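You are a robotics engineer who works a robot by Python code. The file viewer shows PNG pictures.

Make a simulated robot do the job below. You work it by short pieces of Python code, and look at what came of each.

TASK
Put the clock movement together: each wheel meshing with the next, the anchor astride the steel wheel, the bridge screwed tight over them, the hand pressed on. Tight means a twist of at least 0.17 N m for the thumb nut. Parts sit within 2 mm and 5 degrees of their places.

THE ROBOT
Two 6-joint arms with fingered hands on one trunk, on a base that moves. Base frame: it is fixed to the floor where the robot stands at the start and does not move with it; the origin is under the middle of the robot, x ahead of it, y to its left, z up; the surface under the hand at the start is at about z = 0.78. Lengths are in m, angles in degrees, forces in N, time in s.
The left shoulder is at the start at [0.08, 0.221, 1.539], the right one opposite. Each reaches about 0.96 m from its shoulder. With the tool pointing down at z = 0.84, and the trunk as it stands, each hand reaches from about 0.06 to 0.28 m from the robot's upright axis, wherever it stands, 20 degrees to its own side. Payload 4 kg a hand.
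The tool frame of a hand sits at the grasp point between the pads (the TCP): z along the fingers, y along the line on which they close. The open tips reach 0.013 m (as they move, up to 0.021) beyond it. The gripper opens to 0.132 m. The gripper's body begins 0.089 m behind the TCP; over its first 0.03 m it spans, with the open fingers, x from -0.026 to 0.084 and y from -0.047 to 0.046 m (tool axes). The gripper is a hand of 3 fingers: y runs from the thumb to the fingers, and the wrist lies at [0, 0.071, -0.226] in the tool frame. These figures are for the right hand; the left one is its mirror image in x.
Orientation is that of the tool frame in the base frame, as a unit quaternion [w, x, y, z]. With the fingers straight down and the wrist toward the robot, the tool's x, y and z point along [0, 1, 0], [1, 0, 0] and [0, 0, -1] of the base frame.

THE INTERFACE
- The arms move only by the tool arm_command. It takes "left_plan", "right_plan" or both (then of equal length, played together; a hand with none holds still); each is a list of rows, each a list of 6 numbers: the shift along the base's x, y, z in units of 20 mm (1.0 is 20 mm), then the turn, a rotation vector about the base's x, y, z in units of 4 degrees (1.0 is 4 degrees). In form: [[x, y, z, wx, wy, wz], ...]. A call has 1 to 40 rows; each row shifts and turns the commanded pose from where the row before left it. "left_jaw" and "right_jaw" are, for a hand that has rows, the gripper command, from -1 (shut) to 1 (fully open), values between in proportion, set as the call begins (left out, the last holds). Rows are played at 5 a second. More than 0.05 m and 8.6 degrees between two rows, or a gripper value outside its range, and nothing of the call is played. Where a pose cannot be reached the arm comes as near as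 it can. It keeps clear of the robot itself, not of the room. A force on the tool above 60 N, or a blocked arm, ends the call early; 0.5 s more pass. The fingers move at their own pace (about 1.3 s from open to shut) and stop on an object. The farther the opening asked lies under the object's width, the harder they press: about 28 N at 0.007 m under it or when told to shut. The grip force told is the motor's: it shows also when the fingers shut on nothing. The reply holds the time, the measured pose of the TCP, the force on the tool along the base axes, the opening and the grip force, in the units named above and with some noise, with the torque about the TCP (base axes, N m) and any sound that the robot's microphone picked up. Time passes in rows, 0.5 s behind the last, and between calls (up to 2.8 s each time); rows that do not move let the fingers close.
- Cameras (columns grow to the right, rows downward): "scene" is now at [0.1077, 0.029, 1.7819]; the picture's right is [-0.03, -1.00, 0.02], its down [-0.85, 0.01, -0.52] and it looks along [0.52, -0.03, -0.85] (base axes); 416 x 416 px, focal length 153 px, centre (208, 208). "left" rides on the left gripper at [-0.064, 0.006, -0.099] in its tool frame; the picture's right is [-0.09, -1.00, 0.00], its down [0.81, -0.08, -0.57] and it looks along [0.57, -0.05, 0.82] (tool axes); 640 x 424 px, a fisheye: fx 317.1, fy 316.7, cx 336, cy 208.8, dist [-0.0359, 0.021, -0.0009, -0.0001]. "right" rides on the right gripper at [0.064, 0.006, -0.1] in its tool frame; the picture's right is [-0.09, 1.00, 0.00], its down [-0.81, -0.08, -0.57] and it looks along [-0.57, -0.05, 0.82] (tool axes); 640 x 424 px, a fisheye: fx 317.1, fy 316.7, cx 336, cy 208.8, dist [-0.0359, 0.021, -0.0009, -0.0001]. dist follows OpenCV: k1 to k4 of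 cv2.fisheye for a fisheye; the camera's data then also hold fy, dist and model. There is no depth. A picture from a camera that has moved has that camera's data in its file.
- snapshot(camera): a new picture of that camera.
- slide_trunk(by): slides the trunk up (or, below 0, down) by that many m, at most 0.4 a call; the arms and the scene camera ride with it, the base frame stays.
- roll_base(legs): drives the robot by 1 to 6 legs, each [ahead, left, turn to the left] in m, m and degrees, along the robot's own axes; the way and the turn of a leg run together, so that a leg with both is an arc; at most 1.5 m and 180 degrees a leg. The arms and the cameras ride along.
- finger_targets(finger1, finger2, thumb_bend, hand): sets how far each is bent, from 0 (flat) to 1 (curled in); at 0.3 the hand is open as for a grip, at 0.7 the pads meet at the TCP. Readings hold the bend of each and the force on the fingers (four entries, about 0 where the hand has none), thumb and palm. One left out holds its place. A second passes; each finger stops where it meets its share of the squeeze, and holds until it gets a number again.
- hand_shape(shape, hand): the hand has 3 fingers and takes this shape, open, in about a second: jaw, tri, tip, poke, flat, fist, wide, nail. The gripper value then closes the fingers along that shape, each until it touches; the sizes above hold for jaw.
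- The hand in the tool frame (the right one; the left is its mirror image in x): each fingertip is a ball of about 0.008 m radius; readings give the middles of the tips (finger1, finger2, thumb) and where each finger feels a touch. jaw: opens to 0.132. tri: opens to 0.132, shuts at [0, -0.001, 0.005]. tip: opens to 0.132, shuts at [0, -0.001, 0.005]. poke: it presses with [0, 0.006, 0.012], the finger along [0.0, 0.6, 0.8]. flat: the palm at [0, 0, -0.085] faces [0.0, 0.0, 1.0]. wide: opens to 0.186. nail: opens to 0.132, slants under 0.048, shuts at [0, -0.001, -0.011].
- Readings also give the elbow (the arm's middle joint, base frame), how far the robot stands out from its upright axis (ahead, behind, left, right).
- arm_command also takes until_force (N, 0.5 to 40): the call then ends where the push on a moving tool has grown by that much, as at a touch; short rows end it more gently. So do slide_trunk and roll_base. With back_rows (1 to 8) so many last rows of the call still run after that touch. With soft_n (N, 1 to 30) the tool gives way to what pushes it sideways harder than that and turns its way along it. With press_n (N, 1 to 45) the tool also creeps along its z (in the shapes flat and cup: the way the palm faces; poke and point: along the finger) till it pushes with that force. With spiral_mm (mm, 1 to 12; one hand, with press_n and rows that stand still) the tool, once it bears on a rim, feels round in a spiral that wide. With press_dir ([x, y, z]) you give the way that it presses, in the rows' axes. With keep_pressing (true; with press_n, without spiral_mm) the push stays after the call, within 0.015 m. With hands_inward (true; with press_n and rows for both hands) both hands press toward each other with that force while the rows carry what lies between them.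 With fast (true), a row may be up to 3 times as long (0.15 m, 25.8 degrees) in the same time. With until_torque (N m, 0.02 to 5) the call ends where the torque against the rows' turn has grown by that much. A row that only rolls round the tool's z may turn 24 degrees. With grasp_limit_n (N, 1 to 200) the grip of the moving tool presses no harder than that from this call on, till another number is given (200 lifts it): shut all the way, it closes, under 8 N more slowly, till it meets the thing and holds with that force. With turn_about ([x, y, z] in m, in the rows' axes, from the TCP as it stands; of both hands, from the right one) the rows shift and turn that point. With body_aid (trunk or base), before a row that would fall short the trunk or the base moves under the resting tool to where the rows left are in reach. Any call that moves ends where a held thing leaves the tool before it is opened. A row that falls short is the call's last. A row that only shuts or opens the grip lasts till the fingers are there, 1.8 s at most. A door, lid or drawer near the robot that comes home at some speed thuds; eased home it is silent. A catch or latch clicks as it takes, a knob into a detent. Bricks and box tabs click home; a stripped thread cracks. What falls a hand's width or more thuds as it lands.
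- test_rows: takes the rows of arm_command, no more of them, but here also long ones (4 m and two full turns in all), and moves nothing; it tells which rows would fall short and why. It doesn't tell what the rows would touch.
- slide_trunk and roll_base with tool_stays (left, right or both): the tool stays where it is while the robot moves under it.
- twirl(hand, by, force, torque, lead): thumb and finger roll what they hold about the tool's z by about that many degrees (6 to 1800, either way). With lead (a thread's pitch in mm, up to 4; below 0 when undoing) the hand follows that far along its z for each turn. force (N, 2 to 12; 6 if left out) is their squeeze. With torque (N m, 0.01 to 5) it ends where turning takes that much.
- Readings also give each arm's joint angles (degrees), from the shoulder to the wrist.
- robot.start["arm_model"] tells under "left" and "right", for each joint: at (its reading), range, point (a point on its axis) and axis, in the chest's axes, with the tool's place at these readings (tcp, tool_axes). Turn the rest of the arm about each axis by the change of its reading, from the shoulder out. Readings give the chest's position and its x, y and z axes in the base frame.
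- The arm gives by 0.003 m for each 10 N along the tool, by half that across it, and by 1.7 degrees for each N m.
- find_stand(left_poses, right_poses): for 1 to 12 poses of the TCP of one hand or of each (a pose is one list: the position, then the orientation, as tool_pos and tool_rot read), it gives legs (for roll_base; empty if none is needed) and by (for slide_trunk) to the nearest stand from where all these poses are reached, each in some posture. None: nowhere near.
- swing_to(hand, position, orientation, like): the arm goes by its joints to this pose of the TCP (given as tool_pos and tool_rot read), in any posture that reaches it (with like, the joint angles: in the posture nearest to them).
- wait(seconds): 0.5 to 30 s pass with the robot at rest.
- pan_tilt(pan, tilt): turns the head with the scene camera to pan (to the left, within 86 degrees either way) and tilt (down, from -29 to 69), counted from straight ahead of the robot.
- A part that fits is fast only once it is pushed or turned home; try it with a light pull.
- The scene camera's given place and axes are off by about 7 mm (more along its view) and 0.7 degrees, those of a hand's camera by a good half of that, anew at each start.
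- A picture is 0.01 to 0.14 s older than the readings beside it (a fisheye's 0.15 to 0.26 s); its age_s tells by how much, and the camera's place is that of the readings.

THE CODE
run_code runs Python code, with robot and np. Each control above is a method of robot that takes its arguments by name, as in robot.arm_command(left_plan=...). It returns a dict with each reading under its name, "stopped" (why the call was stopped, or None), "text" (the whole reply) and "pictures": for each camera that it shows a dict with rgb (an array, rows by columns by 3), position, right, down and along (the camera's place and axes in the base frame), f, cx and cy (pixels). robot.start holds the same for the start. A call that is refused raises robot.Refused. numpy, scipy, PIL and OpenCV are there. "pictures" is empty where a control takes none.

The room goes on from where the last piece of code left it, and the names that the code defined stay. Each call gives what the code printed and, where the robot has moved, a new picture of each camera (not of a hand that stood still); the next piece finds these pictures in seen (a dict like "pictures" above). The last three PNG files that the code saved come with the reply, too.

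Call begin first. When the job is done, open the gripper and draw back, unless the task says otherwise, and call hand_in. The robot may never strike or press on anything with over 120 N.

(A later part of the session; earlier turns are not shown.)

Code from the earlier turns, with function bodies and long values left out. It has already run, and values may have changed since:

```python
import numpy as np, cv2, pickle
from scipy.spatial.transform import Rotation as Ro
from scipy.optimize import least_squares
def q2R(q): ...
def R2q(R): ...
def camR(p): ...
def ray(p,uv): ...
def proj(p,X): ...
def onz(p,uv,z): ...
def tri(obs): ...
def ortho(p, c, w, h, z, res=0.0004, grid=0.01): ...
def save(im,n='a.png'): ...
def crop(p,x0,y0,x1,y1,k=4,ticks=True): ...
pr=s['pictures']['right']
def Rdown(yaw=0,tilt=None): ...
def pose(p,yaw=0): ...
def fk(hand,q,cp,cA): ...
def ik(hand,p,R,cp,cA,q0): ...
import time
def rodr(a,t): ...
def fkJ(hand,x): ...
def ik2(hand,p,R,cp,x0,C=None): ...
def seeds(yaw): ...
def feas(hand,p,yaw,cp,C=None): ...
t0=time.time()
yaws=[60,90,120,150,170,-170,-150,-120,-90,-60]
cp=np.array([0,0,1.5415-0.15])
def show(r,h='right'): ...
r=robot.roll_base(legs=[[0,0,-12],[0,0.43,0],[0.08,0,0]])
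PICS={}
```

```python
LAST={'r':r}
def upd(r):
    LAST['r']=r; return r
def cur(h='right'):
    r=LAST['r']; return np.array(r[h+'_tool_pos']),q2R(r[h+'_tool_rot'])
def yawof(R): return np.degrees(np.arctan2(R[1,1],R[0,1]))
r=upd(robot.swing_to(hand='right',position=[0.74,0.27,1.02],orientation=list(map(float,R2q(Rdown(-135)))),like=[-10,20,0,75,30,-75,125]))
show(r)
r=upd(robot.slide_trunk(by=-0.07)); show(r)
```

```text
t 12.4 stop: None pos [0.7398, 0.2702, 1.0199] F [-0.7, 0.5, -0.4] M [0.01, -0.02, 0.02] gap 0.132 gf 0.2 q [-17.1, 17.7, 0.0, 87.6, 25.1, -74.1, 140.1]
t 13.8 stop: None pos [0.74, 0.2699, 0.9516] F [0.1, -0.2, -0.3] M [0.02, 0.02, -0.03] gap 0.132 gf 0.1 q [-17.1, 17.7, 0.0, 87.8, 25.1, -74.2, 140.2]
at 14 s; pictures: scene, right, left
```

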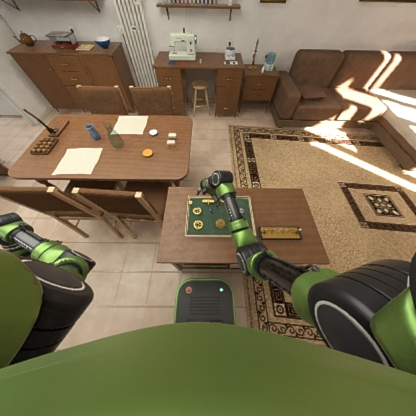

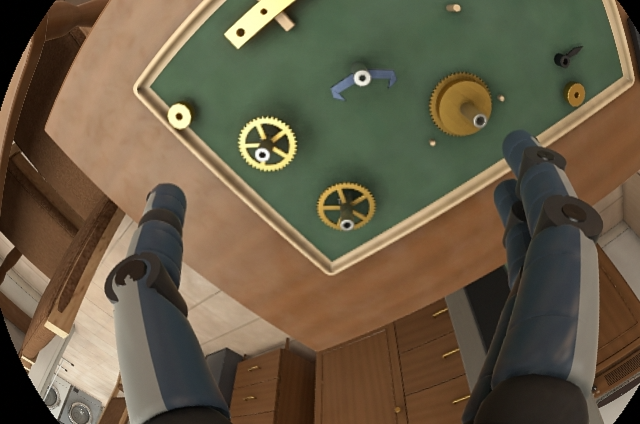

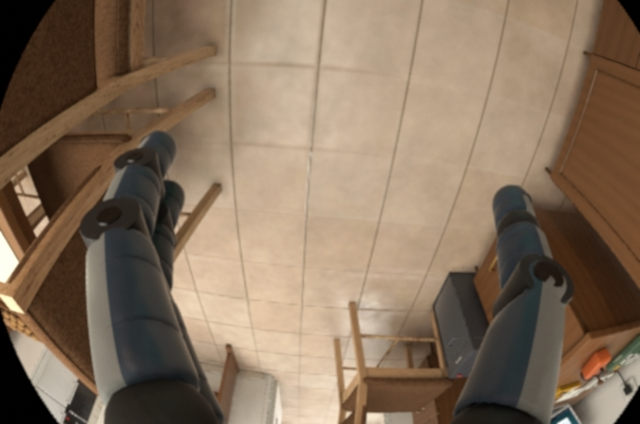

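```python
PICS['t1']=seen['right']
def rows_to(p0,R0,p1,R1,step=0.02,astep=6,n=None):
    d=np.array(p1)-p0; w=np.degrees(Ro.from_matrix(R1@R0.T).as_rotvec())
    if n is None: n=int(max(1,np.ceil(np.linalg.norm(d)/step),np.ceil(np.linalg.norm(w)/astep)))
    return [list(map(float,np.r_[d/n/0.02,w/n/4]))]*n
def go(p=None,yaw=None,R=None,step=0.025,astep=7,h='right',hold=0,test=True,quiet=False,**kw):
    p0,R0=cur(h)
    p=p0 if p is None else np.array(p,float)
    if R is None: R=R0 if yaw is None else Rdown(yaw)
    rows=rows_to(p0,R0,p,R,step,astep)+[[0]*6]*hold
    assert len(rows)<=40,len(rows)
    if test:
        t=robot.test_rows(**{h+'_plan':rows})
        LAST['test']=t
        if 'short' in t['text'] and 'no row' not in t['text'].lower() and 'none' not in t['text'].lower():
            print('TEST',t['text']); raise RuntimeError('falls short')
    r=upd(robot.arm_command(**{h+'_plan':rows},**kw))
    if not quiet: show(r,h)
    return r
def snap(n=None,cam='right'):
    r=robot.snapshot(camera=cam); p=r['pictures'][cam]
    p['tp'],p['tR']=cur('right' if cam=='scene' else cam)
    if n: PICS[n]=p
    return p
t=robot.test_rows(right_plan=[[0,0,-1,0,0,0]]); print(t)
t=robot.test_rows(right_plan=[[2,2,0,0,0,0]]*10); print(t)
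save(crop(PICS['t1'],150,60,510,240,4))
```

```text
{'stopped': None, 'text': 'every row is in reach\nright fingertips at the last pose, as now bent (base frame): [[0.696, 0.209, 0.925], [0.679, 0.226, 0.925], [0.793, 0.323, 0.926]]', 'every row is in reach': '', 'right fingertips at the last pose, as now bent (base frame)': [[0.696, 0.209, 0.925], [0.679, 0.226, 0.925], [0.793, 0.323, 0.926]], 'pictures': {}}
{'stopped': None, 'text': 'right hand would fall short: row 4, 5, 6, 7, 8, 9, 10 (row 4: the arm is stretched; short by 0.025 m and 0.0 degrees; no clear posture reaches the last pose from here; it does with the base 0.318 m ahead and 0.318 to the left; with body_aid the robot looks for a place from which the rows are in reach)\nright fingertips at the last pose, as now bent (base frame): [[1.096, 0.609, 0.945], [1.079, 0.626, 0.945], [1.193, 0.723, 0.946]]', 'right hand would fall short': 'row 4, 5, 6, 7, 8, 9, 10 (row 4: the arm is stretched; short by 0.025 m and 0.0 degrees; no clear posture reaches the last pose from here; it does with the base 0.318 m ahead and 0.318 to the left; with body_aid the robot looks for a place from which the rows are in reach)', 'right fingertips at the last pose, as now bent (base frame)': [[1.096, 0.609, 0.945], [1.079, 0.626, 0.945], [1.193, 0.723, 0.946]], 'pictures': {}}
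at 14 s; pictures: scene, a.png
```

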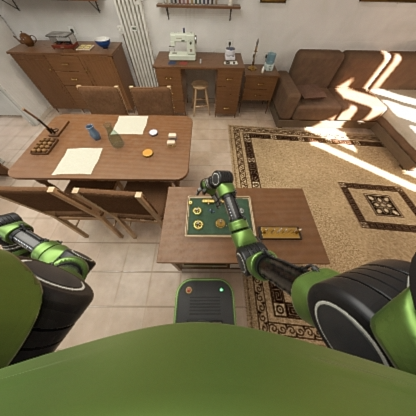

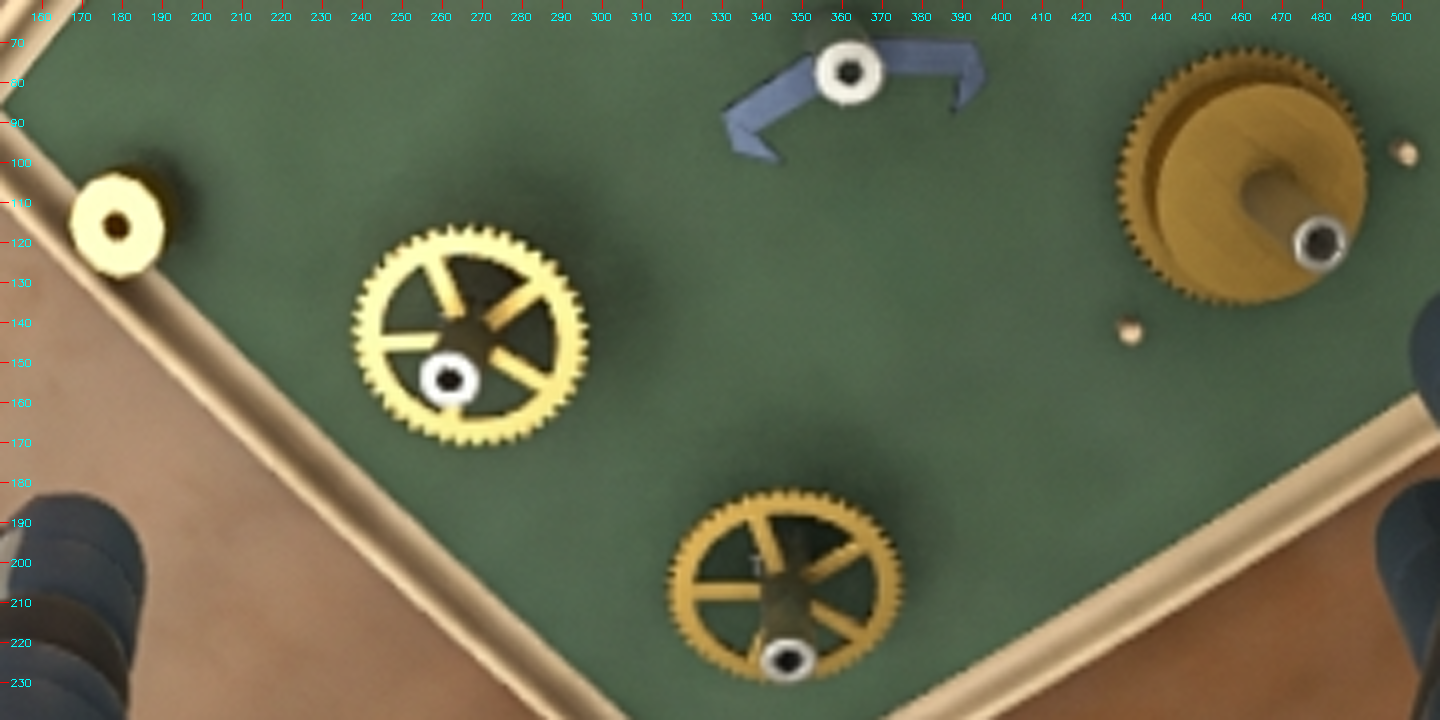

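```python
P=PICS
print('barrel top',tri([(P['t0'],(180.5,95.5)),(P['t1'],(479.5,120.3))]))
print('anchor top',tri([(P['t0'],(250.8,16.7)),(P['t1'],(362,77.5))]))
print('peg',tri([(P['t0'],(175.5,51.3)),(P['t1'],(432.3,142.5))]))
print('peg',tri([(P['t0'],(191.8,121)),(P['t1'],(501.3,98))]))
print('hand',tri([(P['t0'],(209,185.5)),(P['t1'],(560,61))]))
def go(p=None,yaw=None,R=None,step=0.025,astep=7,h='right',hold=0,test=True,quiet=False,**kw):
    p0,R0=cur(h)
    p=p0 if p is None else np.array(p,float)
    if R is None: R=R0 if yaw is None else Rdown(yaw)
    rows=rows_to(p0,R0,p,R,step,astep)+[[0]*6]*hold
    assert len(rows)<=40,len(rows)
    if test:
        t=robot.test_rows(**{h+'_plan':rows})
        if 'every row is in reach' not in t['text']:
            print('TEST',t['text']); raise RuntimeError('falls short')
    r=upd(robot.arm_command(**{h+'_plan':rows},**kw))
    if not quiet: show(r,h)
    return r
r=upd(robot.slide_trunk(by=-0.09,tool_stays='right')); show(r); print(r['chest position'],r['left_tool_pos'])
r=go([0.72,0.31,0.90],-135)
p=snap('t2')
print(p['position'],p['age_s'],r['pictures']['right']['position'])
save(crop(p,120,0,520,260,3.5))
```

```text
barrel top (array([0.5924, 0.2001, 0.7326]), [array([1.6, 2.7]), array([-2.2,  2.7])])
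anchor top (array([0.7424, 0.2444, 0.8461]), [array([2.6, 3. ]), array([-1.9,  4.5])])
peg (array([1.0222, 0.1801, 1.5138]), [array([822.5, 799.7]), array([-952.4,  689.7])])
peg (array([0.6467, 0.1791, 0.8258]), [array([3. , 1.3]), array([-0.3,  4. ])])
hand (array([0.5933, 0.0842, 0.7683]), [array([2.7, 0.3]), array([0.6, 3.4])])
t 15.8 stop: None pos [0.7395, 0.2699, 0.9511] F [-0.3, 0.4, 0.9] M [-0.03, 0.01, 0.03] gap 0.132 gf 0.1 q [-17.1, 21.4, 0.0, 97.6, 24.2, -86.6, 145.9]
[0.1694, 0.408, 1.3804] [0.5801, 1.0688, 0.8468]
t 16.9 stop: None pos [0.7204, 0.3098, 0.8998] F [0.0, 0.3, 0.1] M [-0.02, 0.01, -0.02] gap 0.132 gf 0.1 q [-21.9, 16.8, 0.0, 95.4, 22.2, -78.3, 147.4]
  >> right joints allow a turn about the tool's z of: [20.0, -70.0]
Traceback (most recent call last):
  File "code12", line 24, in <module>
    print(p['position'],p['age_s'],r['pictures']['right']['position'])
                                   ~~~~~~~~~~~~~^^^^^^^^^
KeyError: 'right'
at 17 s; pictures: scene, right, left
```

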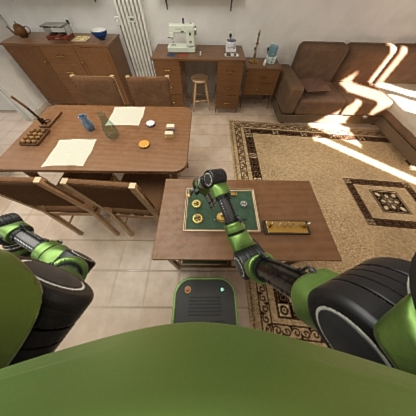

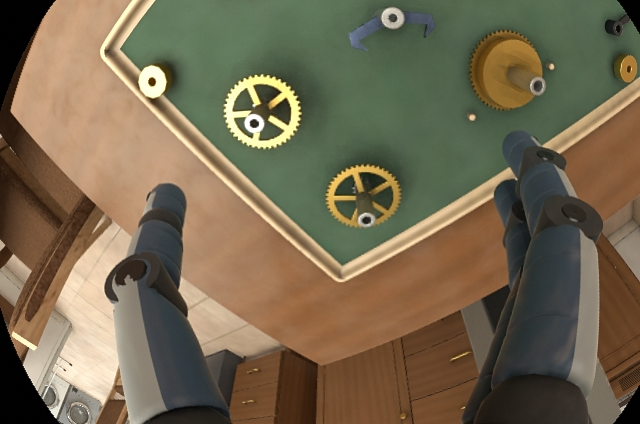

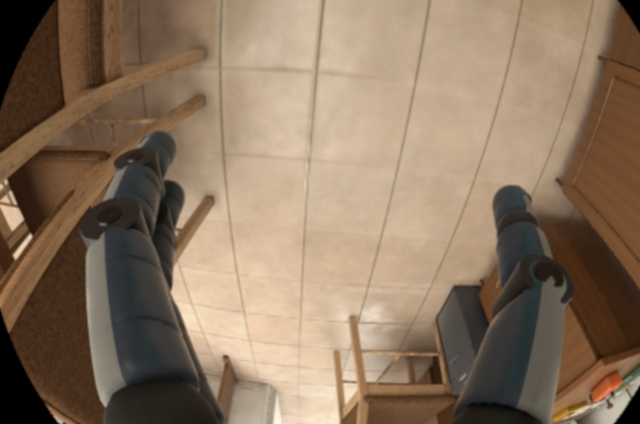

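```python
def gsnap(n,p,yaw=None,R=None):
    r=go(p,yaw,R=R,hold=2)
    return snap(n)
gsnap('t3',[0.72,0.22,0.90],-150)
gsnap('t4',[0.80,0.36,0.90],-120)
gsnap('t5',[0.76,0.40,0.90],-85)
ims=[PICS[k]['rgb'] for k in ('t3','t4','t5')]
save(np.vstack([np.hstack(ims[:2]),np.hstack([ims[2],ims[2]*0])]))
print(tri([(P['t1'],(362,77.5)),(P['t2'],(393,18))]))
print(tri([(P['t1'],(479.5,120.3)),(P['t2'],(537.5,86))]))
```

```text
t 18.4 stop: None pos [0.7199, 0.2209, 0.898] F [-0.4, 0.0, 0.2] M [-0.01, -0.03, -0.04] gap 0.132 gf 0.0 q [-12.9, 13.9, 0.0, 99.3, 18.7, -77.4, 152.8]
  >> right joints allow a turn about the tool's z of: [10.0, -70.0]
t 20.2 stop: None pos [0.8018, 0.3611, 0.9017] F [-0.1, 0.4, 0.5] M [0.0, -0.01, -0.02] gap 0.132 gf 0.0 q [-24.2, 32.6, 0.0, 71.2, 29.1, -76.0, 132.6]
  >> right joints allow a turn about the tool's z of: [30.0, -90.0]
t 22.0 stop: None pos [0.7577, 0.3987, 0.9002] F [-0.3, 0.8, 0.5] M [-0.01, -0.02, -0.04] gap 0.132 gf 0.1 q [-27.0, 33.6, 0.0, 69.1, 39.3, -93.0, 105.3]
  >> right joints allow a turn about the tool's z of: [60.0, -40.0]
(array([0.7413, 0.242 , 0.8364]), [array([0.6, 0.2]), array([-0.8, -0.3])])
(array([0.6539, 0.2039, 0.8349]), [array([ 0.1, -0.2]), array([-0.1,  0.2])])
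at 22 s; pictures: scene, right, a.png
```

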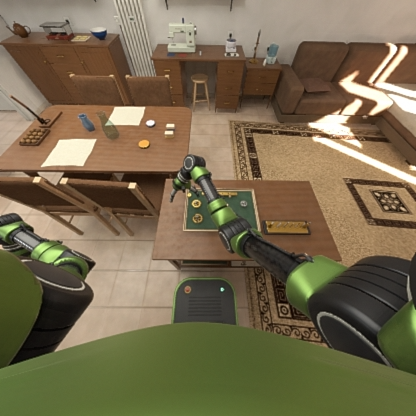

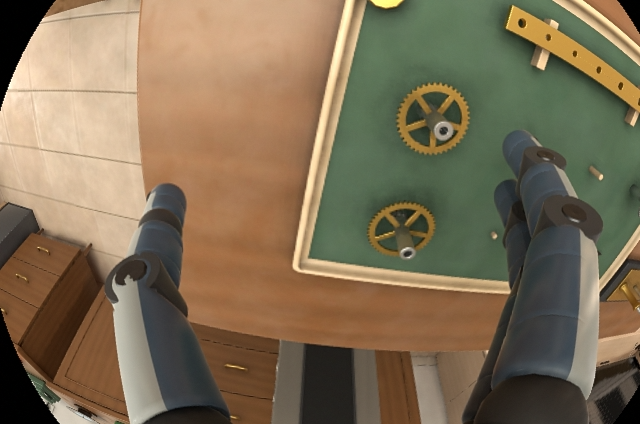

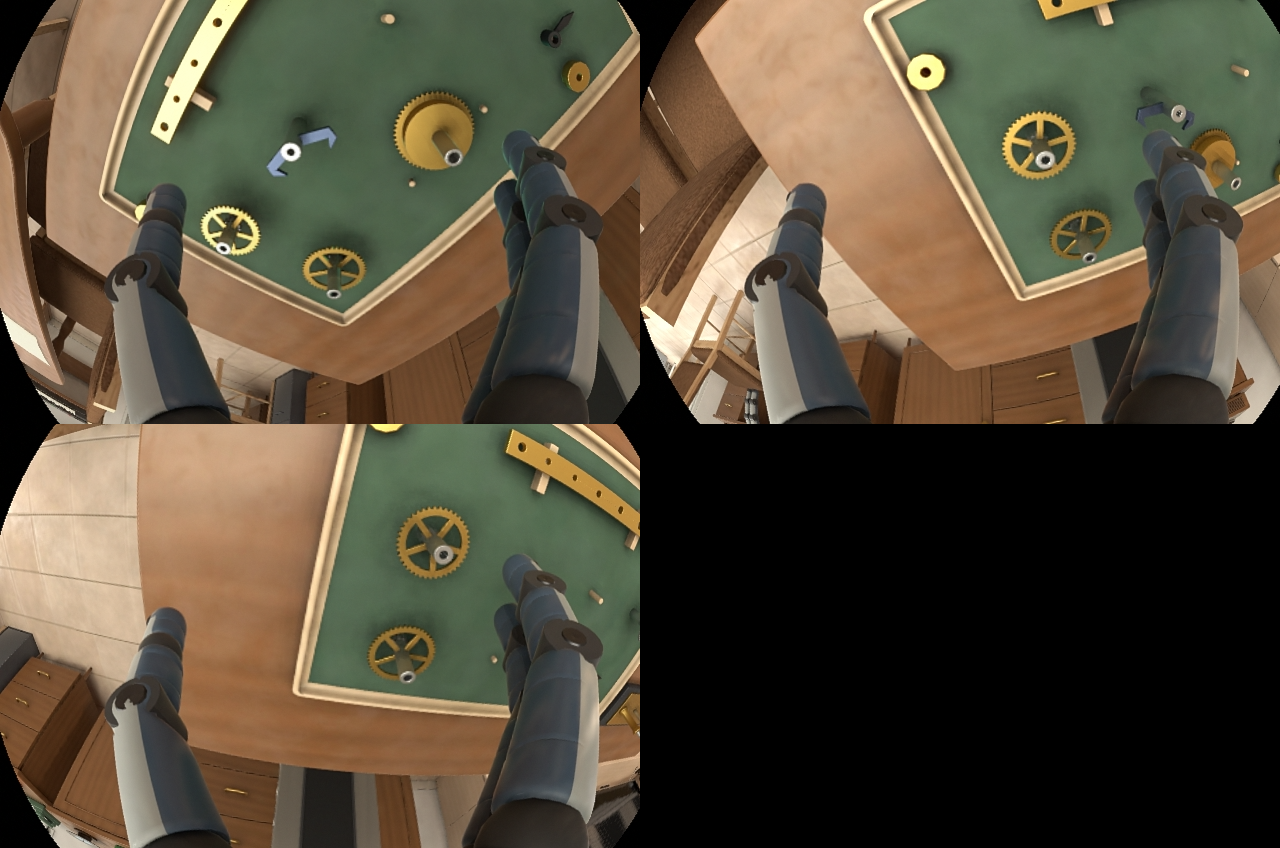

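```python
from scipy.optimize import minimize
from scipy.ndimage import map_coordinates, gaussian_filter
def sample(p,X,order=3,chan=None):
    key='_sp'
    if key not in p:
        from scipy.ndimage import spline_filter
        p[key]=[spline_filter(p['rgb'][:,:,c].astype(float),3) for c in range(3)]
    uv=proj(p,X)
    return np.stack([map_coordinates(p[key][c],[uv[:,1],uv[:,0]],order=3,prefilter=False,mode='nearest') for c in range(3)],-1)
def ringscore(p,c,z,rs,nang=40):
    a=np.arange(nang)*2*np.pi/nang
    X=np.stack([c[0]+np.outer(rs,np.cos(a)),c[1]+np.outer(rs,np.sin(a)),np.full((len(rs),nang),z)],-1).reshape(-1,3)
    v=sample(p,X).reshape(len(rs),nang,3)
    g=np.diff(v.mean(1),axis=0)
    return (g**2).sum()
def findring(p,X,rmax=0.0042,search=0.004,rmin=0.0003,st=0.0008):
    rs=np.arange(rmin,rmax,0.0003); best=None
    for dx in np.arange(-search,search+1e-9,st):
        for dy in np.arange(-search,search+1e-9,st):
            c=X[:2]+[dx,dy]; sc=ringscore(p,c,X[2],rs,16)
            if best is None or sc>best[0]: best=(sc,c)
    r=minimize(lambda c:-ringscore(p,c/1000,X[2],rs),best[1]*1000,method='Nelder-Mead',options=dict(xatol=0.01,fatol=1,initial_simplex=best[1]*1000+np.array([[0,0],[.4,0],[0,.4]])))
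    Y=np.r_[r.x/1000,X[2]]
    return proj(p,Y)[0],Y,-r.fun
def montage(items,k=6,hw=16,ncol=10):
    tiles=[]
    for p,uv,lab in items:
        M=np.array([[k,0,-(uv[0]-hw)*k],[0,k,-(uv[1]-hw)*k]],float)
        t=cv2.warpAffine(p['rgb'],M,(2*hw*k,2*hw*k),flags=cv2.INTER_CUBIC)
        cv2.drawMarker(t,(hw*k,hw*k),(255,0,0),cv2.MARKER_CROSS,8,1); cv2.putText(t,lab,(2,12),0,0.4,(0,255,255),1); tiles.append(t)
    while len(tiles)%ncol: tiles.append(tiles[0]*0)
    return np.vstack([np.hstack(tiles[i:i+ncol]) for i in range(0,len(tiles),ncol)])
PT={}
PT['barrel']=tri([(P['t1'],(479.5,120.3)),(P['t2'],(537.5,86)),(P['t3'],(453,157))])[0]
PT['anchor']=tri([(P['t1'],(362,77.5)),(P['t3'],(291,152)),(P['t4'],(538,114))])[0]
PT['wA']=tri([(P['t1'],(346.5,224.5)),(P['t3'],(334,294)),(P['t5'],(407,253))])[0]
PT['wB']=tri([(P['t1'],(262,154.3)),(P['t3'],(223,249)),(P['t5'],(443,130))])[0]
PT['nut1']=tri([(P['t1'],(178.5,116)),(P['t2'],(152,81)),(P['t4'],(286,72))])[0]
print(PT)
vis=dict(barrel=['t0','t1','t2','t3','t4'],anchor=['t0','t1','t2','t3','t4'],wA=['t1','t2','t3','t4','t5'],wB=['t1','t2','t3','t4','t5'],nut1=['t1','t2','t4'])
OBS={}
items=[]
for n,vs in vis.items():
    for v in vs:
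        uv,Y,sc=findring(P[v],PT[n],search=0.0048); OBS[n,v]=uv; items.append((P[v],uv,n+' '+v))
save(montage(items,k=5,hw=14))
```

```text
{'barrel': array([0.6516, 0.2032, 0.8324]), 'anchor': array([0.7396, 0.2429, 0.8297]), 'wA': array([0.6651, 0.3461, 0.8309]), 'wB': array([0.7606, 0.3362, 0.8314]), 'nut1': array([0.8428, 0.3687, 0.7964])}
at 22 s; pictures: a.png
```

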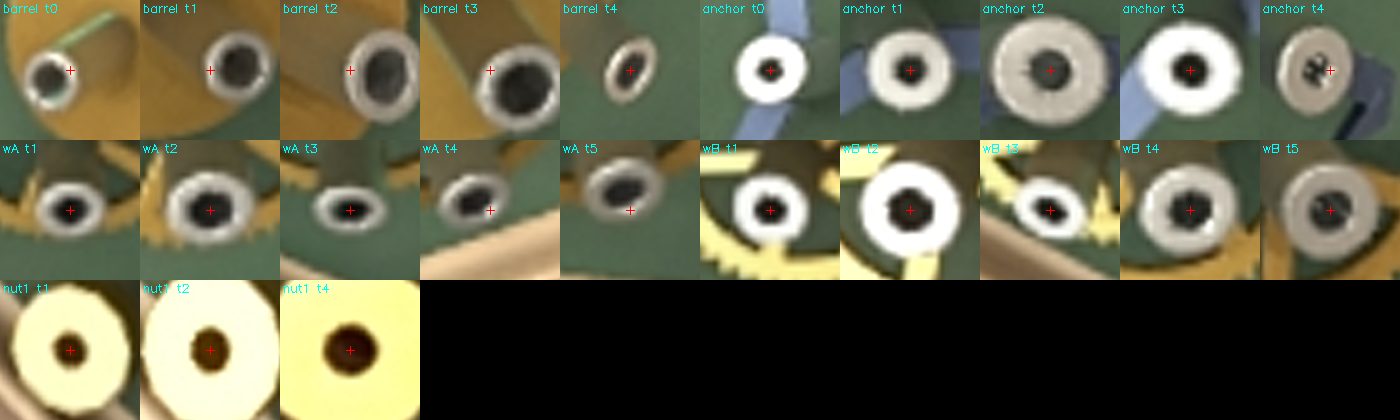

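```python
def ringscore(p,c,z,rs,nang=40):
    a=np.arange(nang)*2*np.pi/nang
    X=np.stack([c[0]+np.outer(rs,np.cos(a)),c[1]+np.outer(rs,np.sin(a)),np.full((len(rs),nang),z)],-1).reshape(-1,3)
    v=sample(p,X).reshape(len(rs),nang,3)
    g=np.diff(v.mean(1),axis=0)
    return ((g**2).sum(1)*rs[1:]*1000).sum()
items=[]
for n,vs in vis.items():
    for v in vs:
        uv,Y,sc=findring(P[v],PT[n],search=0.0064,rmin=0.0012,rmax=0.0066); OBS[n,v]=uv; items.append((P[v],uv,n+' '+v))
save(montage(items,k=5,hw=14))
def corr(p,c):
    # c: 3 rot (deg, camera axes), 3 shift (mm, camera axes)
    Rc=camR(p); q=dict(p); R2=Rc@Ro.from_rotvec(np.radians(c[:3])).as_matrix()
    u,_,vt=np.linalg.svd(R2); R2=u@vt
    q['right'],q['down'],q['along']=R2.T; q['position']=p['position']+Rc@np.array(c[3:6])/1000
    return q
def BA(keys,c0=np.zeros(6),verbose=True,viewsig=(0.1,0.4)):
    names=sorted({n for n,v in keys}); views=sorted({v for n,v in keys})
    x0=np.r_[c0,np.concatenate([PT[n]*1000 for n in names]),np.zeros(6*len(views))]
    nn=len(names)
    def f(x):
        dv=x[6+3*nn:].reshape(-1,6)
        cams={v:corr(P[v],x[:6]+dv[i]) for i,v in enumerate(views)}
        res=[(proj(cams[v],x[6+3*names.index(n):9+3*names.index(n)]/1000)[0]-OBS[n,v])/0.3 for n,v in keys]
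        return np.r_[np.concatenate(res),x[:3]/0.4,x[3:6]/3,(dv[:,:3]/viewsig[0]).ravel(),(dv[:,3:]/viewsig[1]).ravel()]
    r=least_squares(f,x0,loss='soft_l1',f_scale=2)
    cov=np.linalg.inv(r.jac.T@r.jac); sd=np.sqrt(np.diag(cov))
    print('cal',r.x[:6],'sd',sd[:6],'rms px',0.3*np.sqrt(np.mean(r.fun[:2*len(keys)]**2)))
    for i,n in enumerate(names):
        PT[n]=r.x[6+3*i:9+3*i]/1000
        if verbose: print(n,PT[n],np.round(sd[6+3*i:9+3*i],2))
    dv=r.x[6+3*nn:].reshape(-1,6)
    if verbose:
        for i,v in enumerate(views): print(v,np.round(dv[i],2))
    for j,k in enumerate(keys):
        e=r.fun[2*j:2*j+2]*0.3
        if np.abs(e).max()>0.8: print('big',k,e)
    return r.x[:6],{v:dv[i] for i,v in enumerate(views)}
CAL,DV=BA(list(OBS))
```

```text
cal [-0.0624  0.1174  0.3667 -0.7587  2.6094  2.0266] sd [0.2632 0.1895 0.1506 0.7574 2.1092 2.7603] rms px 0.11208648694124061
anchor [0.7383 0.2448 0.833 ] [0.42 0.42 3.39]
barrel [0.6497 0.2065 0.8334] [0.72 0.54 3.46]
nut1 [0.8395 0.3692 0.7992] [0.58 0.71 3.55]
wA [0.6643 0.348  0.8326] [0.6  0.59 3.44]
wB [0.7586 0.3373 0.8327] [0.46 0.49 3.39]
t0 [-0.02  0.05  0.01  0.12  0.05  0.07]
t1 [ 0.04  0.07  0.04  0.23 -0.16  0.19]
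t2 [-0.09 -0.04 -0.04 -0.28  0.76 -0.35]
t3 [ 0.03 -0.03 -0.09 -0.28 -0.25  0.04]
t4 [ 0.05  0.08  0.12  1.15 -0.12  0.16]
t5 [-0.02 -0.12 -0.01 -0.6  -0.04 -0.1 ]
at 22 s; pictures: a.png
```

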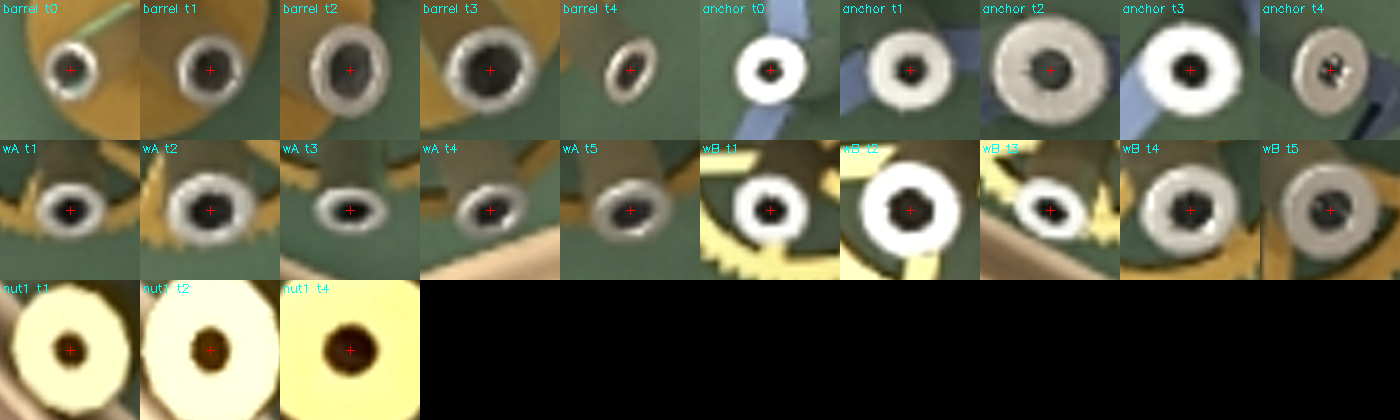

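```python
def Rt(yaw,pitch): return Rdown(yaw)@Ro.from_euler('y',-pitch,degrees=True).as_matrix()
go([0.72,0.32,0.90],-140)
gsnap('t6',[0.70,0.32,0.872],R=Rt(-150,30))
gsnap('t7',[0.70,0.19,0.872],R=Rt(-165,30))
ims=[PICS[k]['rgb'] for k in ('t6','t7')]
save(crop(ims[0],120,0,560,240,3),'a.png');save(crop(ims[1],120,0,560,240,3),'b.png')
```

```text
t 24.0 stop: None pos [0.7199, 0.3196, 0.8993] F [0.5, -0.1, -0.2] M [0.06, -0.03, -0.01] gap 0.132 gf 0.1 q [-23.5, 16.5, 0.0, 95.8, 18.6, -76.2, 153.5]
  >> right joints allow a turn about the tool's z of: [10.0, -80.0]
t 25.6 stop: None pos [0.7003, 0.32, 0.8723] F [0.5, -0.5, 0.6] M [0.01, -0.01, -0.04] gap 0.132 gf 0.0 q [-13.2, 17.7, 0.0, 84.3, 41.5, -76.1, 162.0]
  >> right joints allow a turn about the tool's z of: [10.0, -80.0]
t 27.6 stop: None pos [0.6992, 0.1894, 0.8718] F [-0.7, -0.1, -0.6] M [0.0, 0.01, -0.01] gap 0.132 gf 0.1 q [1.8, 14.6, 0.0, 88.8, 41.1, -77.8, 162.6]
  >> right joints allow a turn about the tool's z of: [0.0, -80.0]
at 28 s; pictures: scene, right, a.png, b.png
```

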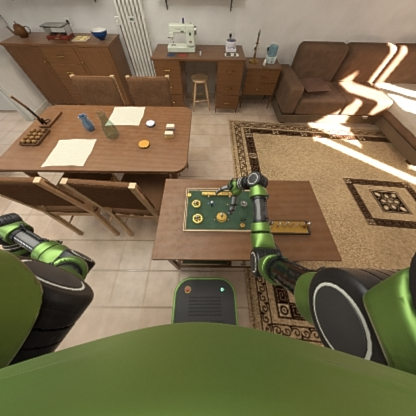

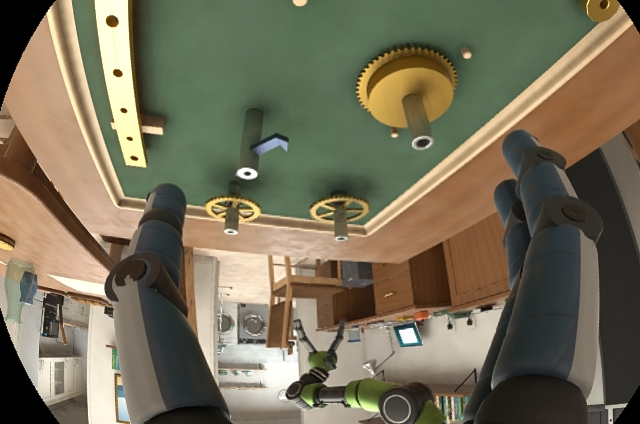

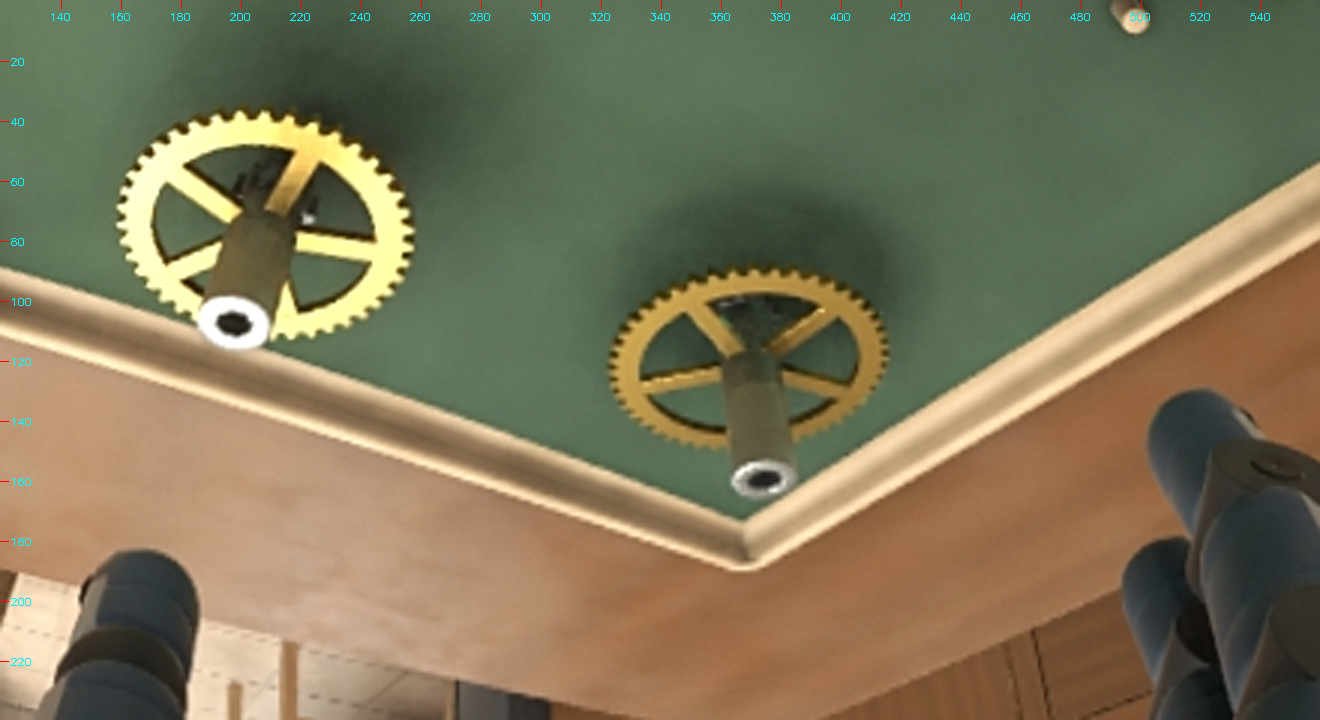

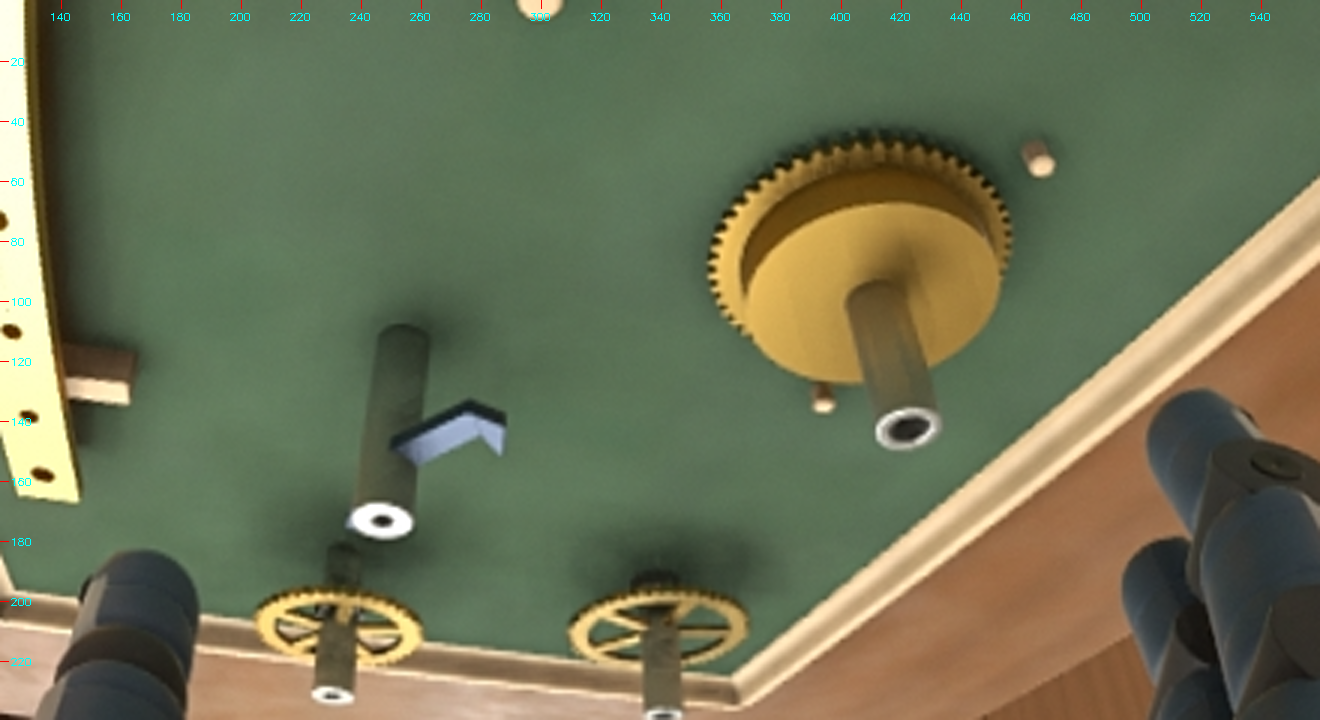

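```python
gsnap('t8',[0.66,0.07,0.875],R=Rt(-170,25))
gsnap('t9',[0.70,0.08,0.89],-125)
gsnap('t10',[0.60,0.05,0.89],-125)
ims=[PICS[k]['rgb'] for k in ('t8','t9','t10')]
save(crop(ims[0],120,0,560,240,3),'a.png');save(crop(ims[1],120,0,560,240,3),'b.png')
```

```text
t 29.2 stop: None pos [0.6594, 0.0717, 0.8756] F [-0.2, -0.5, -0.5] M [0.01, 0.02, 0.03] gap 0.132 gf 0.0 q [15.9, 12.2, 0.0, 93.8, 41.2, -83.6, 155.5]
  >> right joints allow a turn about the tool's z of: [10.0, -70.0]
t 31.3 stop: None pos [0.701, 0.078, 0.8904] F [1.0, 0.4, -0.4] M [0.0, -0.01, 0.01] gap 0.132 gf 0.0 q [6.7, 17.5, 0.0, 92.7, 38.1, -95.0, 115.3]
  >> right joints allow a turn about the tool's z of: [50.0, -30.0]
t 33.0 stop: None pos [0.6012, 0.0506, 0.8897] F [-0.4, 0.8, 0.6] M [-0.01, 0.03, -0.02] gap 0.132 gf 0.0 q [15.1, 5.3, 0.0, 108.8, 40.8, -102.9, 111.8]
  >> right joints allow a turn about the tool's z of: [60.0, -20.0]
at 33 s; pictures: scene, right, a.png, b.png
```

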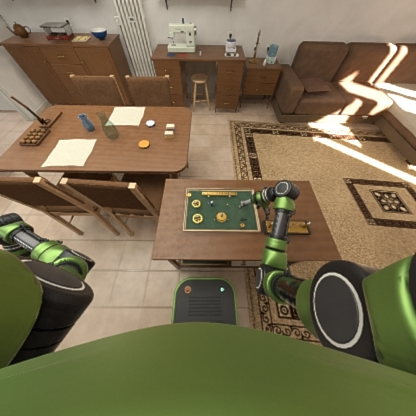

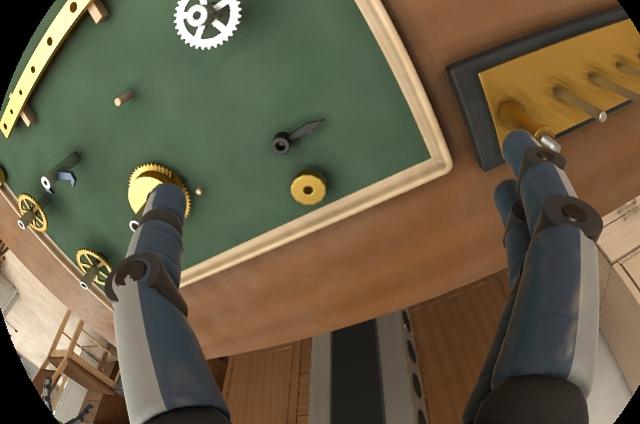

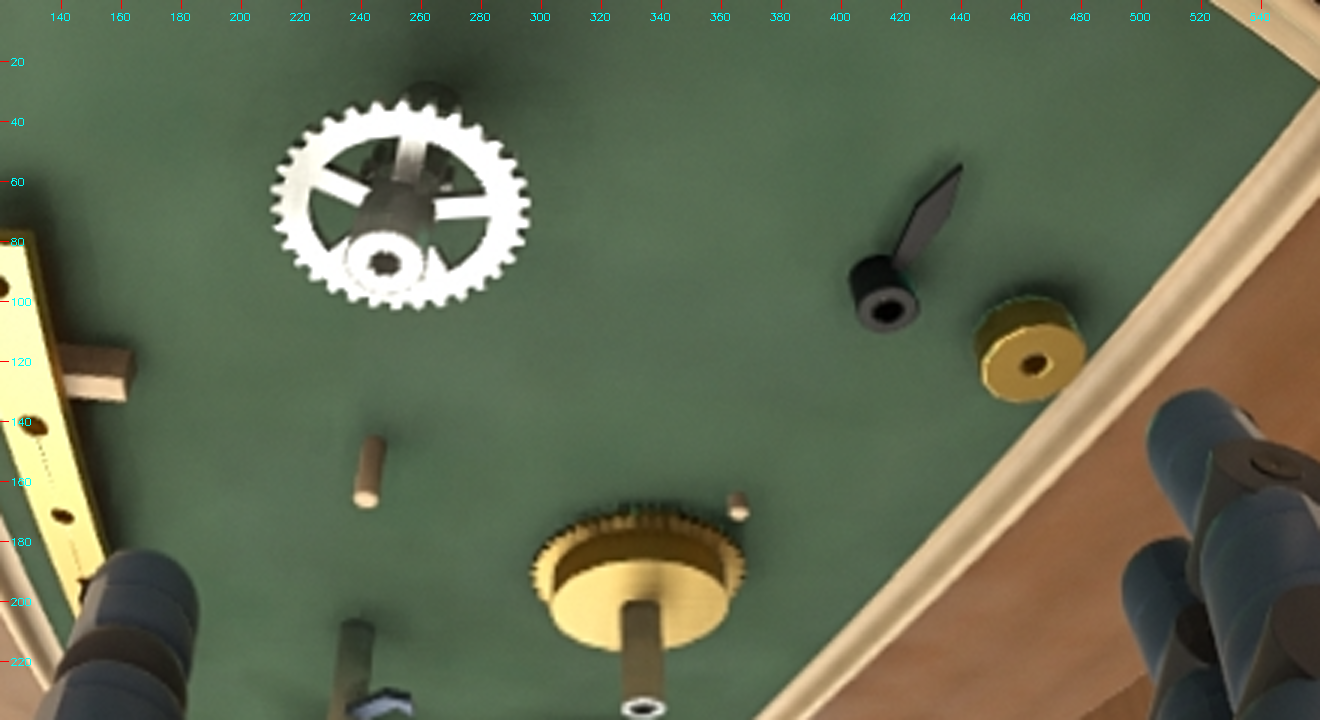

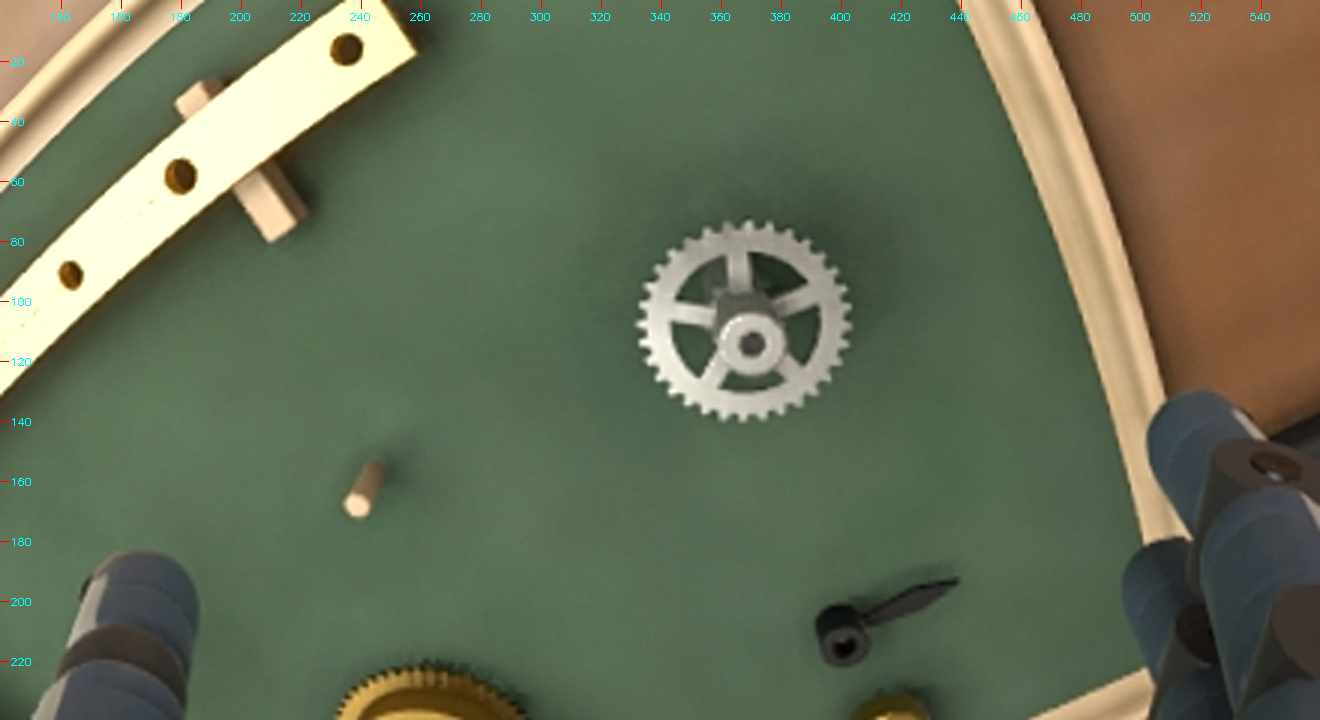

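```python
go([0.55,-0.03,0.905],-170)
gsnap('p1',[0.52,-0.08,0.90],-192)
gsnap('p2',[0.50,-0.19,0.90],-192)
gsnap('p3',[0.49,-0.24,0.90],-215)
gsnap('p4',[0.50,-0.16,0.90],-150)
ims=[PICS[k]['rgb'] for k in ('p1','p2','p3','p4')]
save(np.vstack([np.hstack(ims[:2]),np.hstack(ims[2:])]))
```

```text
t 34.8 stop: None pos [0.5492, -0.0309, 0.9053] F [0.3, -0.1, 0.3] M [0.01, 0.03, 0.01] gap 0.132 gf 0.0 q [26.5, -0.9, 0.0, 118.8, 29.0, -88.8, 138.7]
  >> right joints allow a turn about the tool's z of: [30.0, -40.0]
t 36.3 stop: None pos [0.5196, -0.0795, 0.8999] F [-0.8, -0.6, 0.1] M [-0.02, -0.04, 0.04] gap 0.132 gf 0.1 q [31.9, -2.3, 0.0, 119.4, 19.9, -81.9, 151.7]
  >> right joints allow a turn about the tool's z of: [20.0, -60.0]
t 38.6 stop: None pos [0.502, -0.1886, 0.9] F [-0.3, 0.5, 0.4] M [0.02, -0.03, -0.01] gap 0.132 gf 0.0 q [44.9, 8.4, 0.0, 106.6, 27.3, -85.0, 140.4]
  >> right joints allow a turn about the tool's z of: [30.0, -50.0]
t 40.0 stop: None pos [0.488, -0.2401, 0.9007] F [-0.6, -0.2, -0.5] M [0.0, 0.01, -0.05] gap 0.132 gf 0.1 q [46.7, 11.2, 0.0, 103.0, 15.1, -76.8, 158.4]
  >> right joints allow a turn about the tool's z of: [10.0, -80.0]
t 42.5 stop: None pos [0.5007, -0.1604, 0.8984] F [0.1, 0.2, -0.2] M [0.03, 0.02, 0.0] gap 0.132 gf 0.1 q [45.4, 11.4, 0.0, 102.5, 41.9, -106.4, 107.5]
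  >> right joints allow a turn about the tool's z of: [70.0, -10.0]
at 43 s; pictures: scene, right, a.png
```

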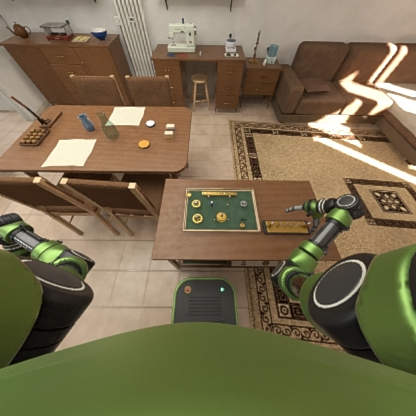

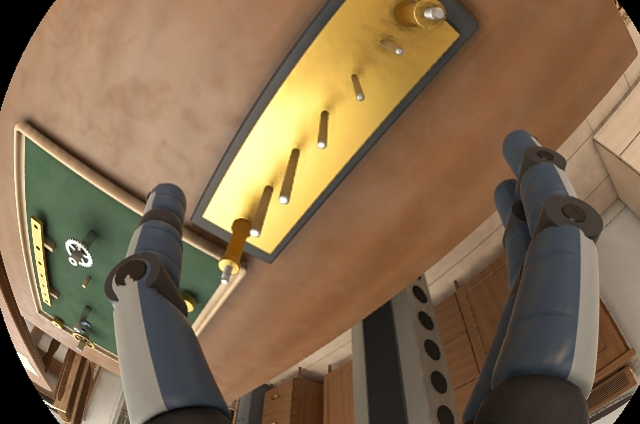

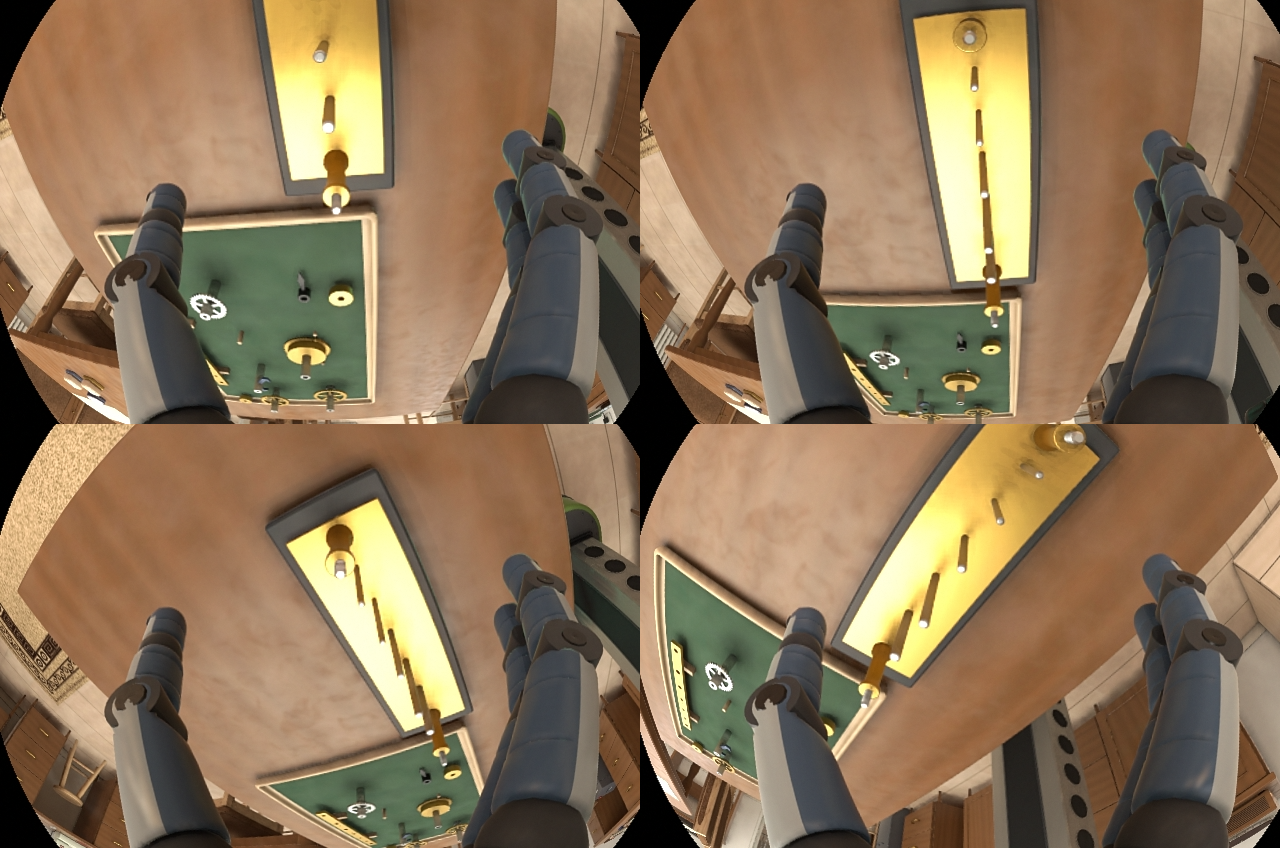

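```python
for k in P:
    if 'raw' not in P[k]: P[k]['raw']=True
def C(k): return corr(P[k],CAL)
rough={'sL':[('p0',(179,36)),('p1',(337,211)),('p4',(224.5,282)),('p2',(356,325))],
'a1':[('p0',(183,85)),('p1',(328,128.5)),('p4',(254,233))],
'a2':[('p0',(182,128)),('p1',(318,58)),('p4',(284,200.5)),('p2',(349,250))],
'a3':[('p0',(189,157.5)),('p4',(321.5,145)),('p2',(344.5,195))],
'a4':[('p0',(192.7,185.3)),('p4',(360,97.5)),('p2',(339,143))],
'a5':[('p0',(196,209.3)),('p4',(399,51)),('p2',(334.5,89))],
'sR':[('p0',(196.5,233)),('p4',(438,14)),('p2',(329,39)),('p3',(340,149))]}
for n,o in rough.items():
    X,e=tri([(C(v),uv) for v,uv in o if v!='p0']); PT[n]=X; print(n,X,e, proj(C('p0'),X)[0]-o[0][1])
save(crop(P['p4'],190,0,490,300,4))
```

```text
sL [ 0.5303 -0.0455  0.8626] [array([ 2.6, -1.2]), array([-1.3, -1.1]), array([-0.4,  1.1])] [-6.2432  3.7186]
a1 [ 0.5221 -0.0877  0.8543] [array([ 1.8, -1.4]), array([-1.8,  0.1])] [-3.3545  2.7214]
a2 [ 0.5142 -0.1228  0.8611] [array([ 4. , -1.8]), array([-2.4, -1.4]), array([-0.5,  1.1])] [-3.0753  1.2604]
a3 [ 0.5064 -0.1561  0.8536] [array([-0.1, -0.5]), array([0.3, 0.3])] [-3.516   2.6334]
a4 [ 0.5001 -0.186   0.8535] [array([-0.2, -0.9]), array([0.7, 0.6])] [-3.1201  2.3763]
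a5 [ 0.4942 -0.2137  0.8545] [array([0.1, 0.3]), array([-0.2, -0.2])] [-2.8683  2.2272]
sR [ 0.4891 -0.2378  0.8604] [array([-0.8, -1.1]), array([-0.4, -1.3]), array([1.9, 0.7])] [-1.5896  0.4655]
at 43 s; pictures: a.png
```

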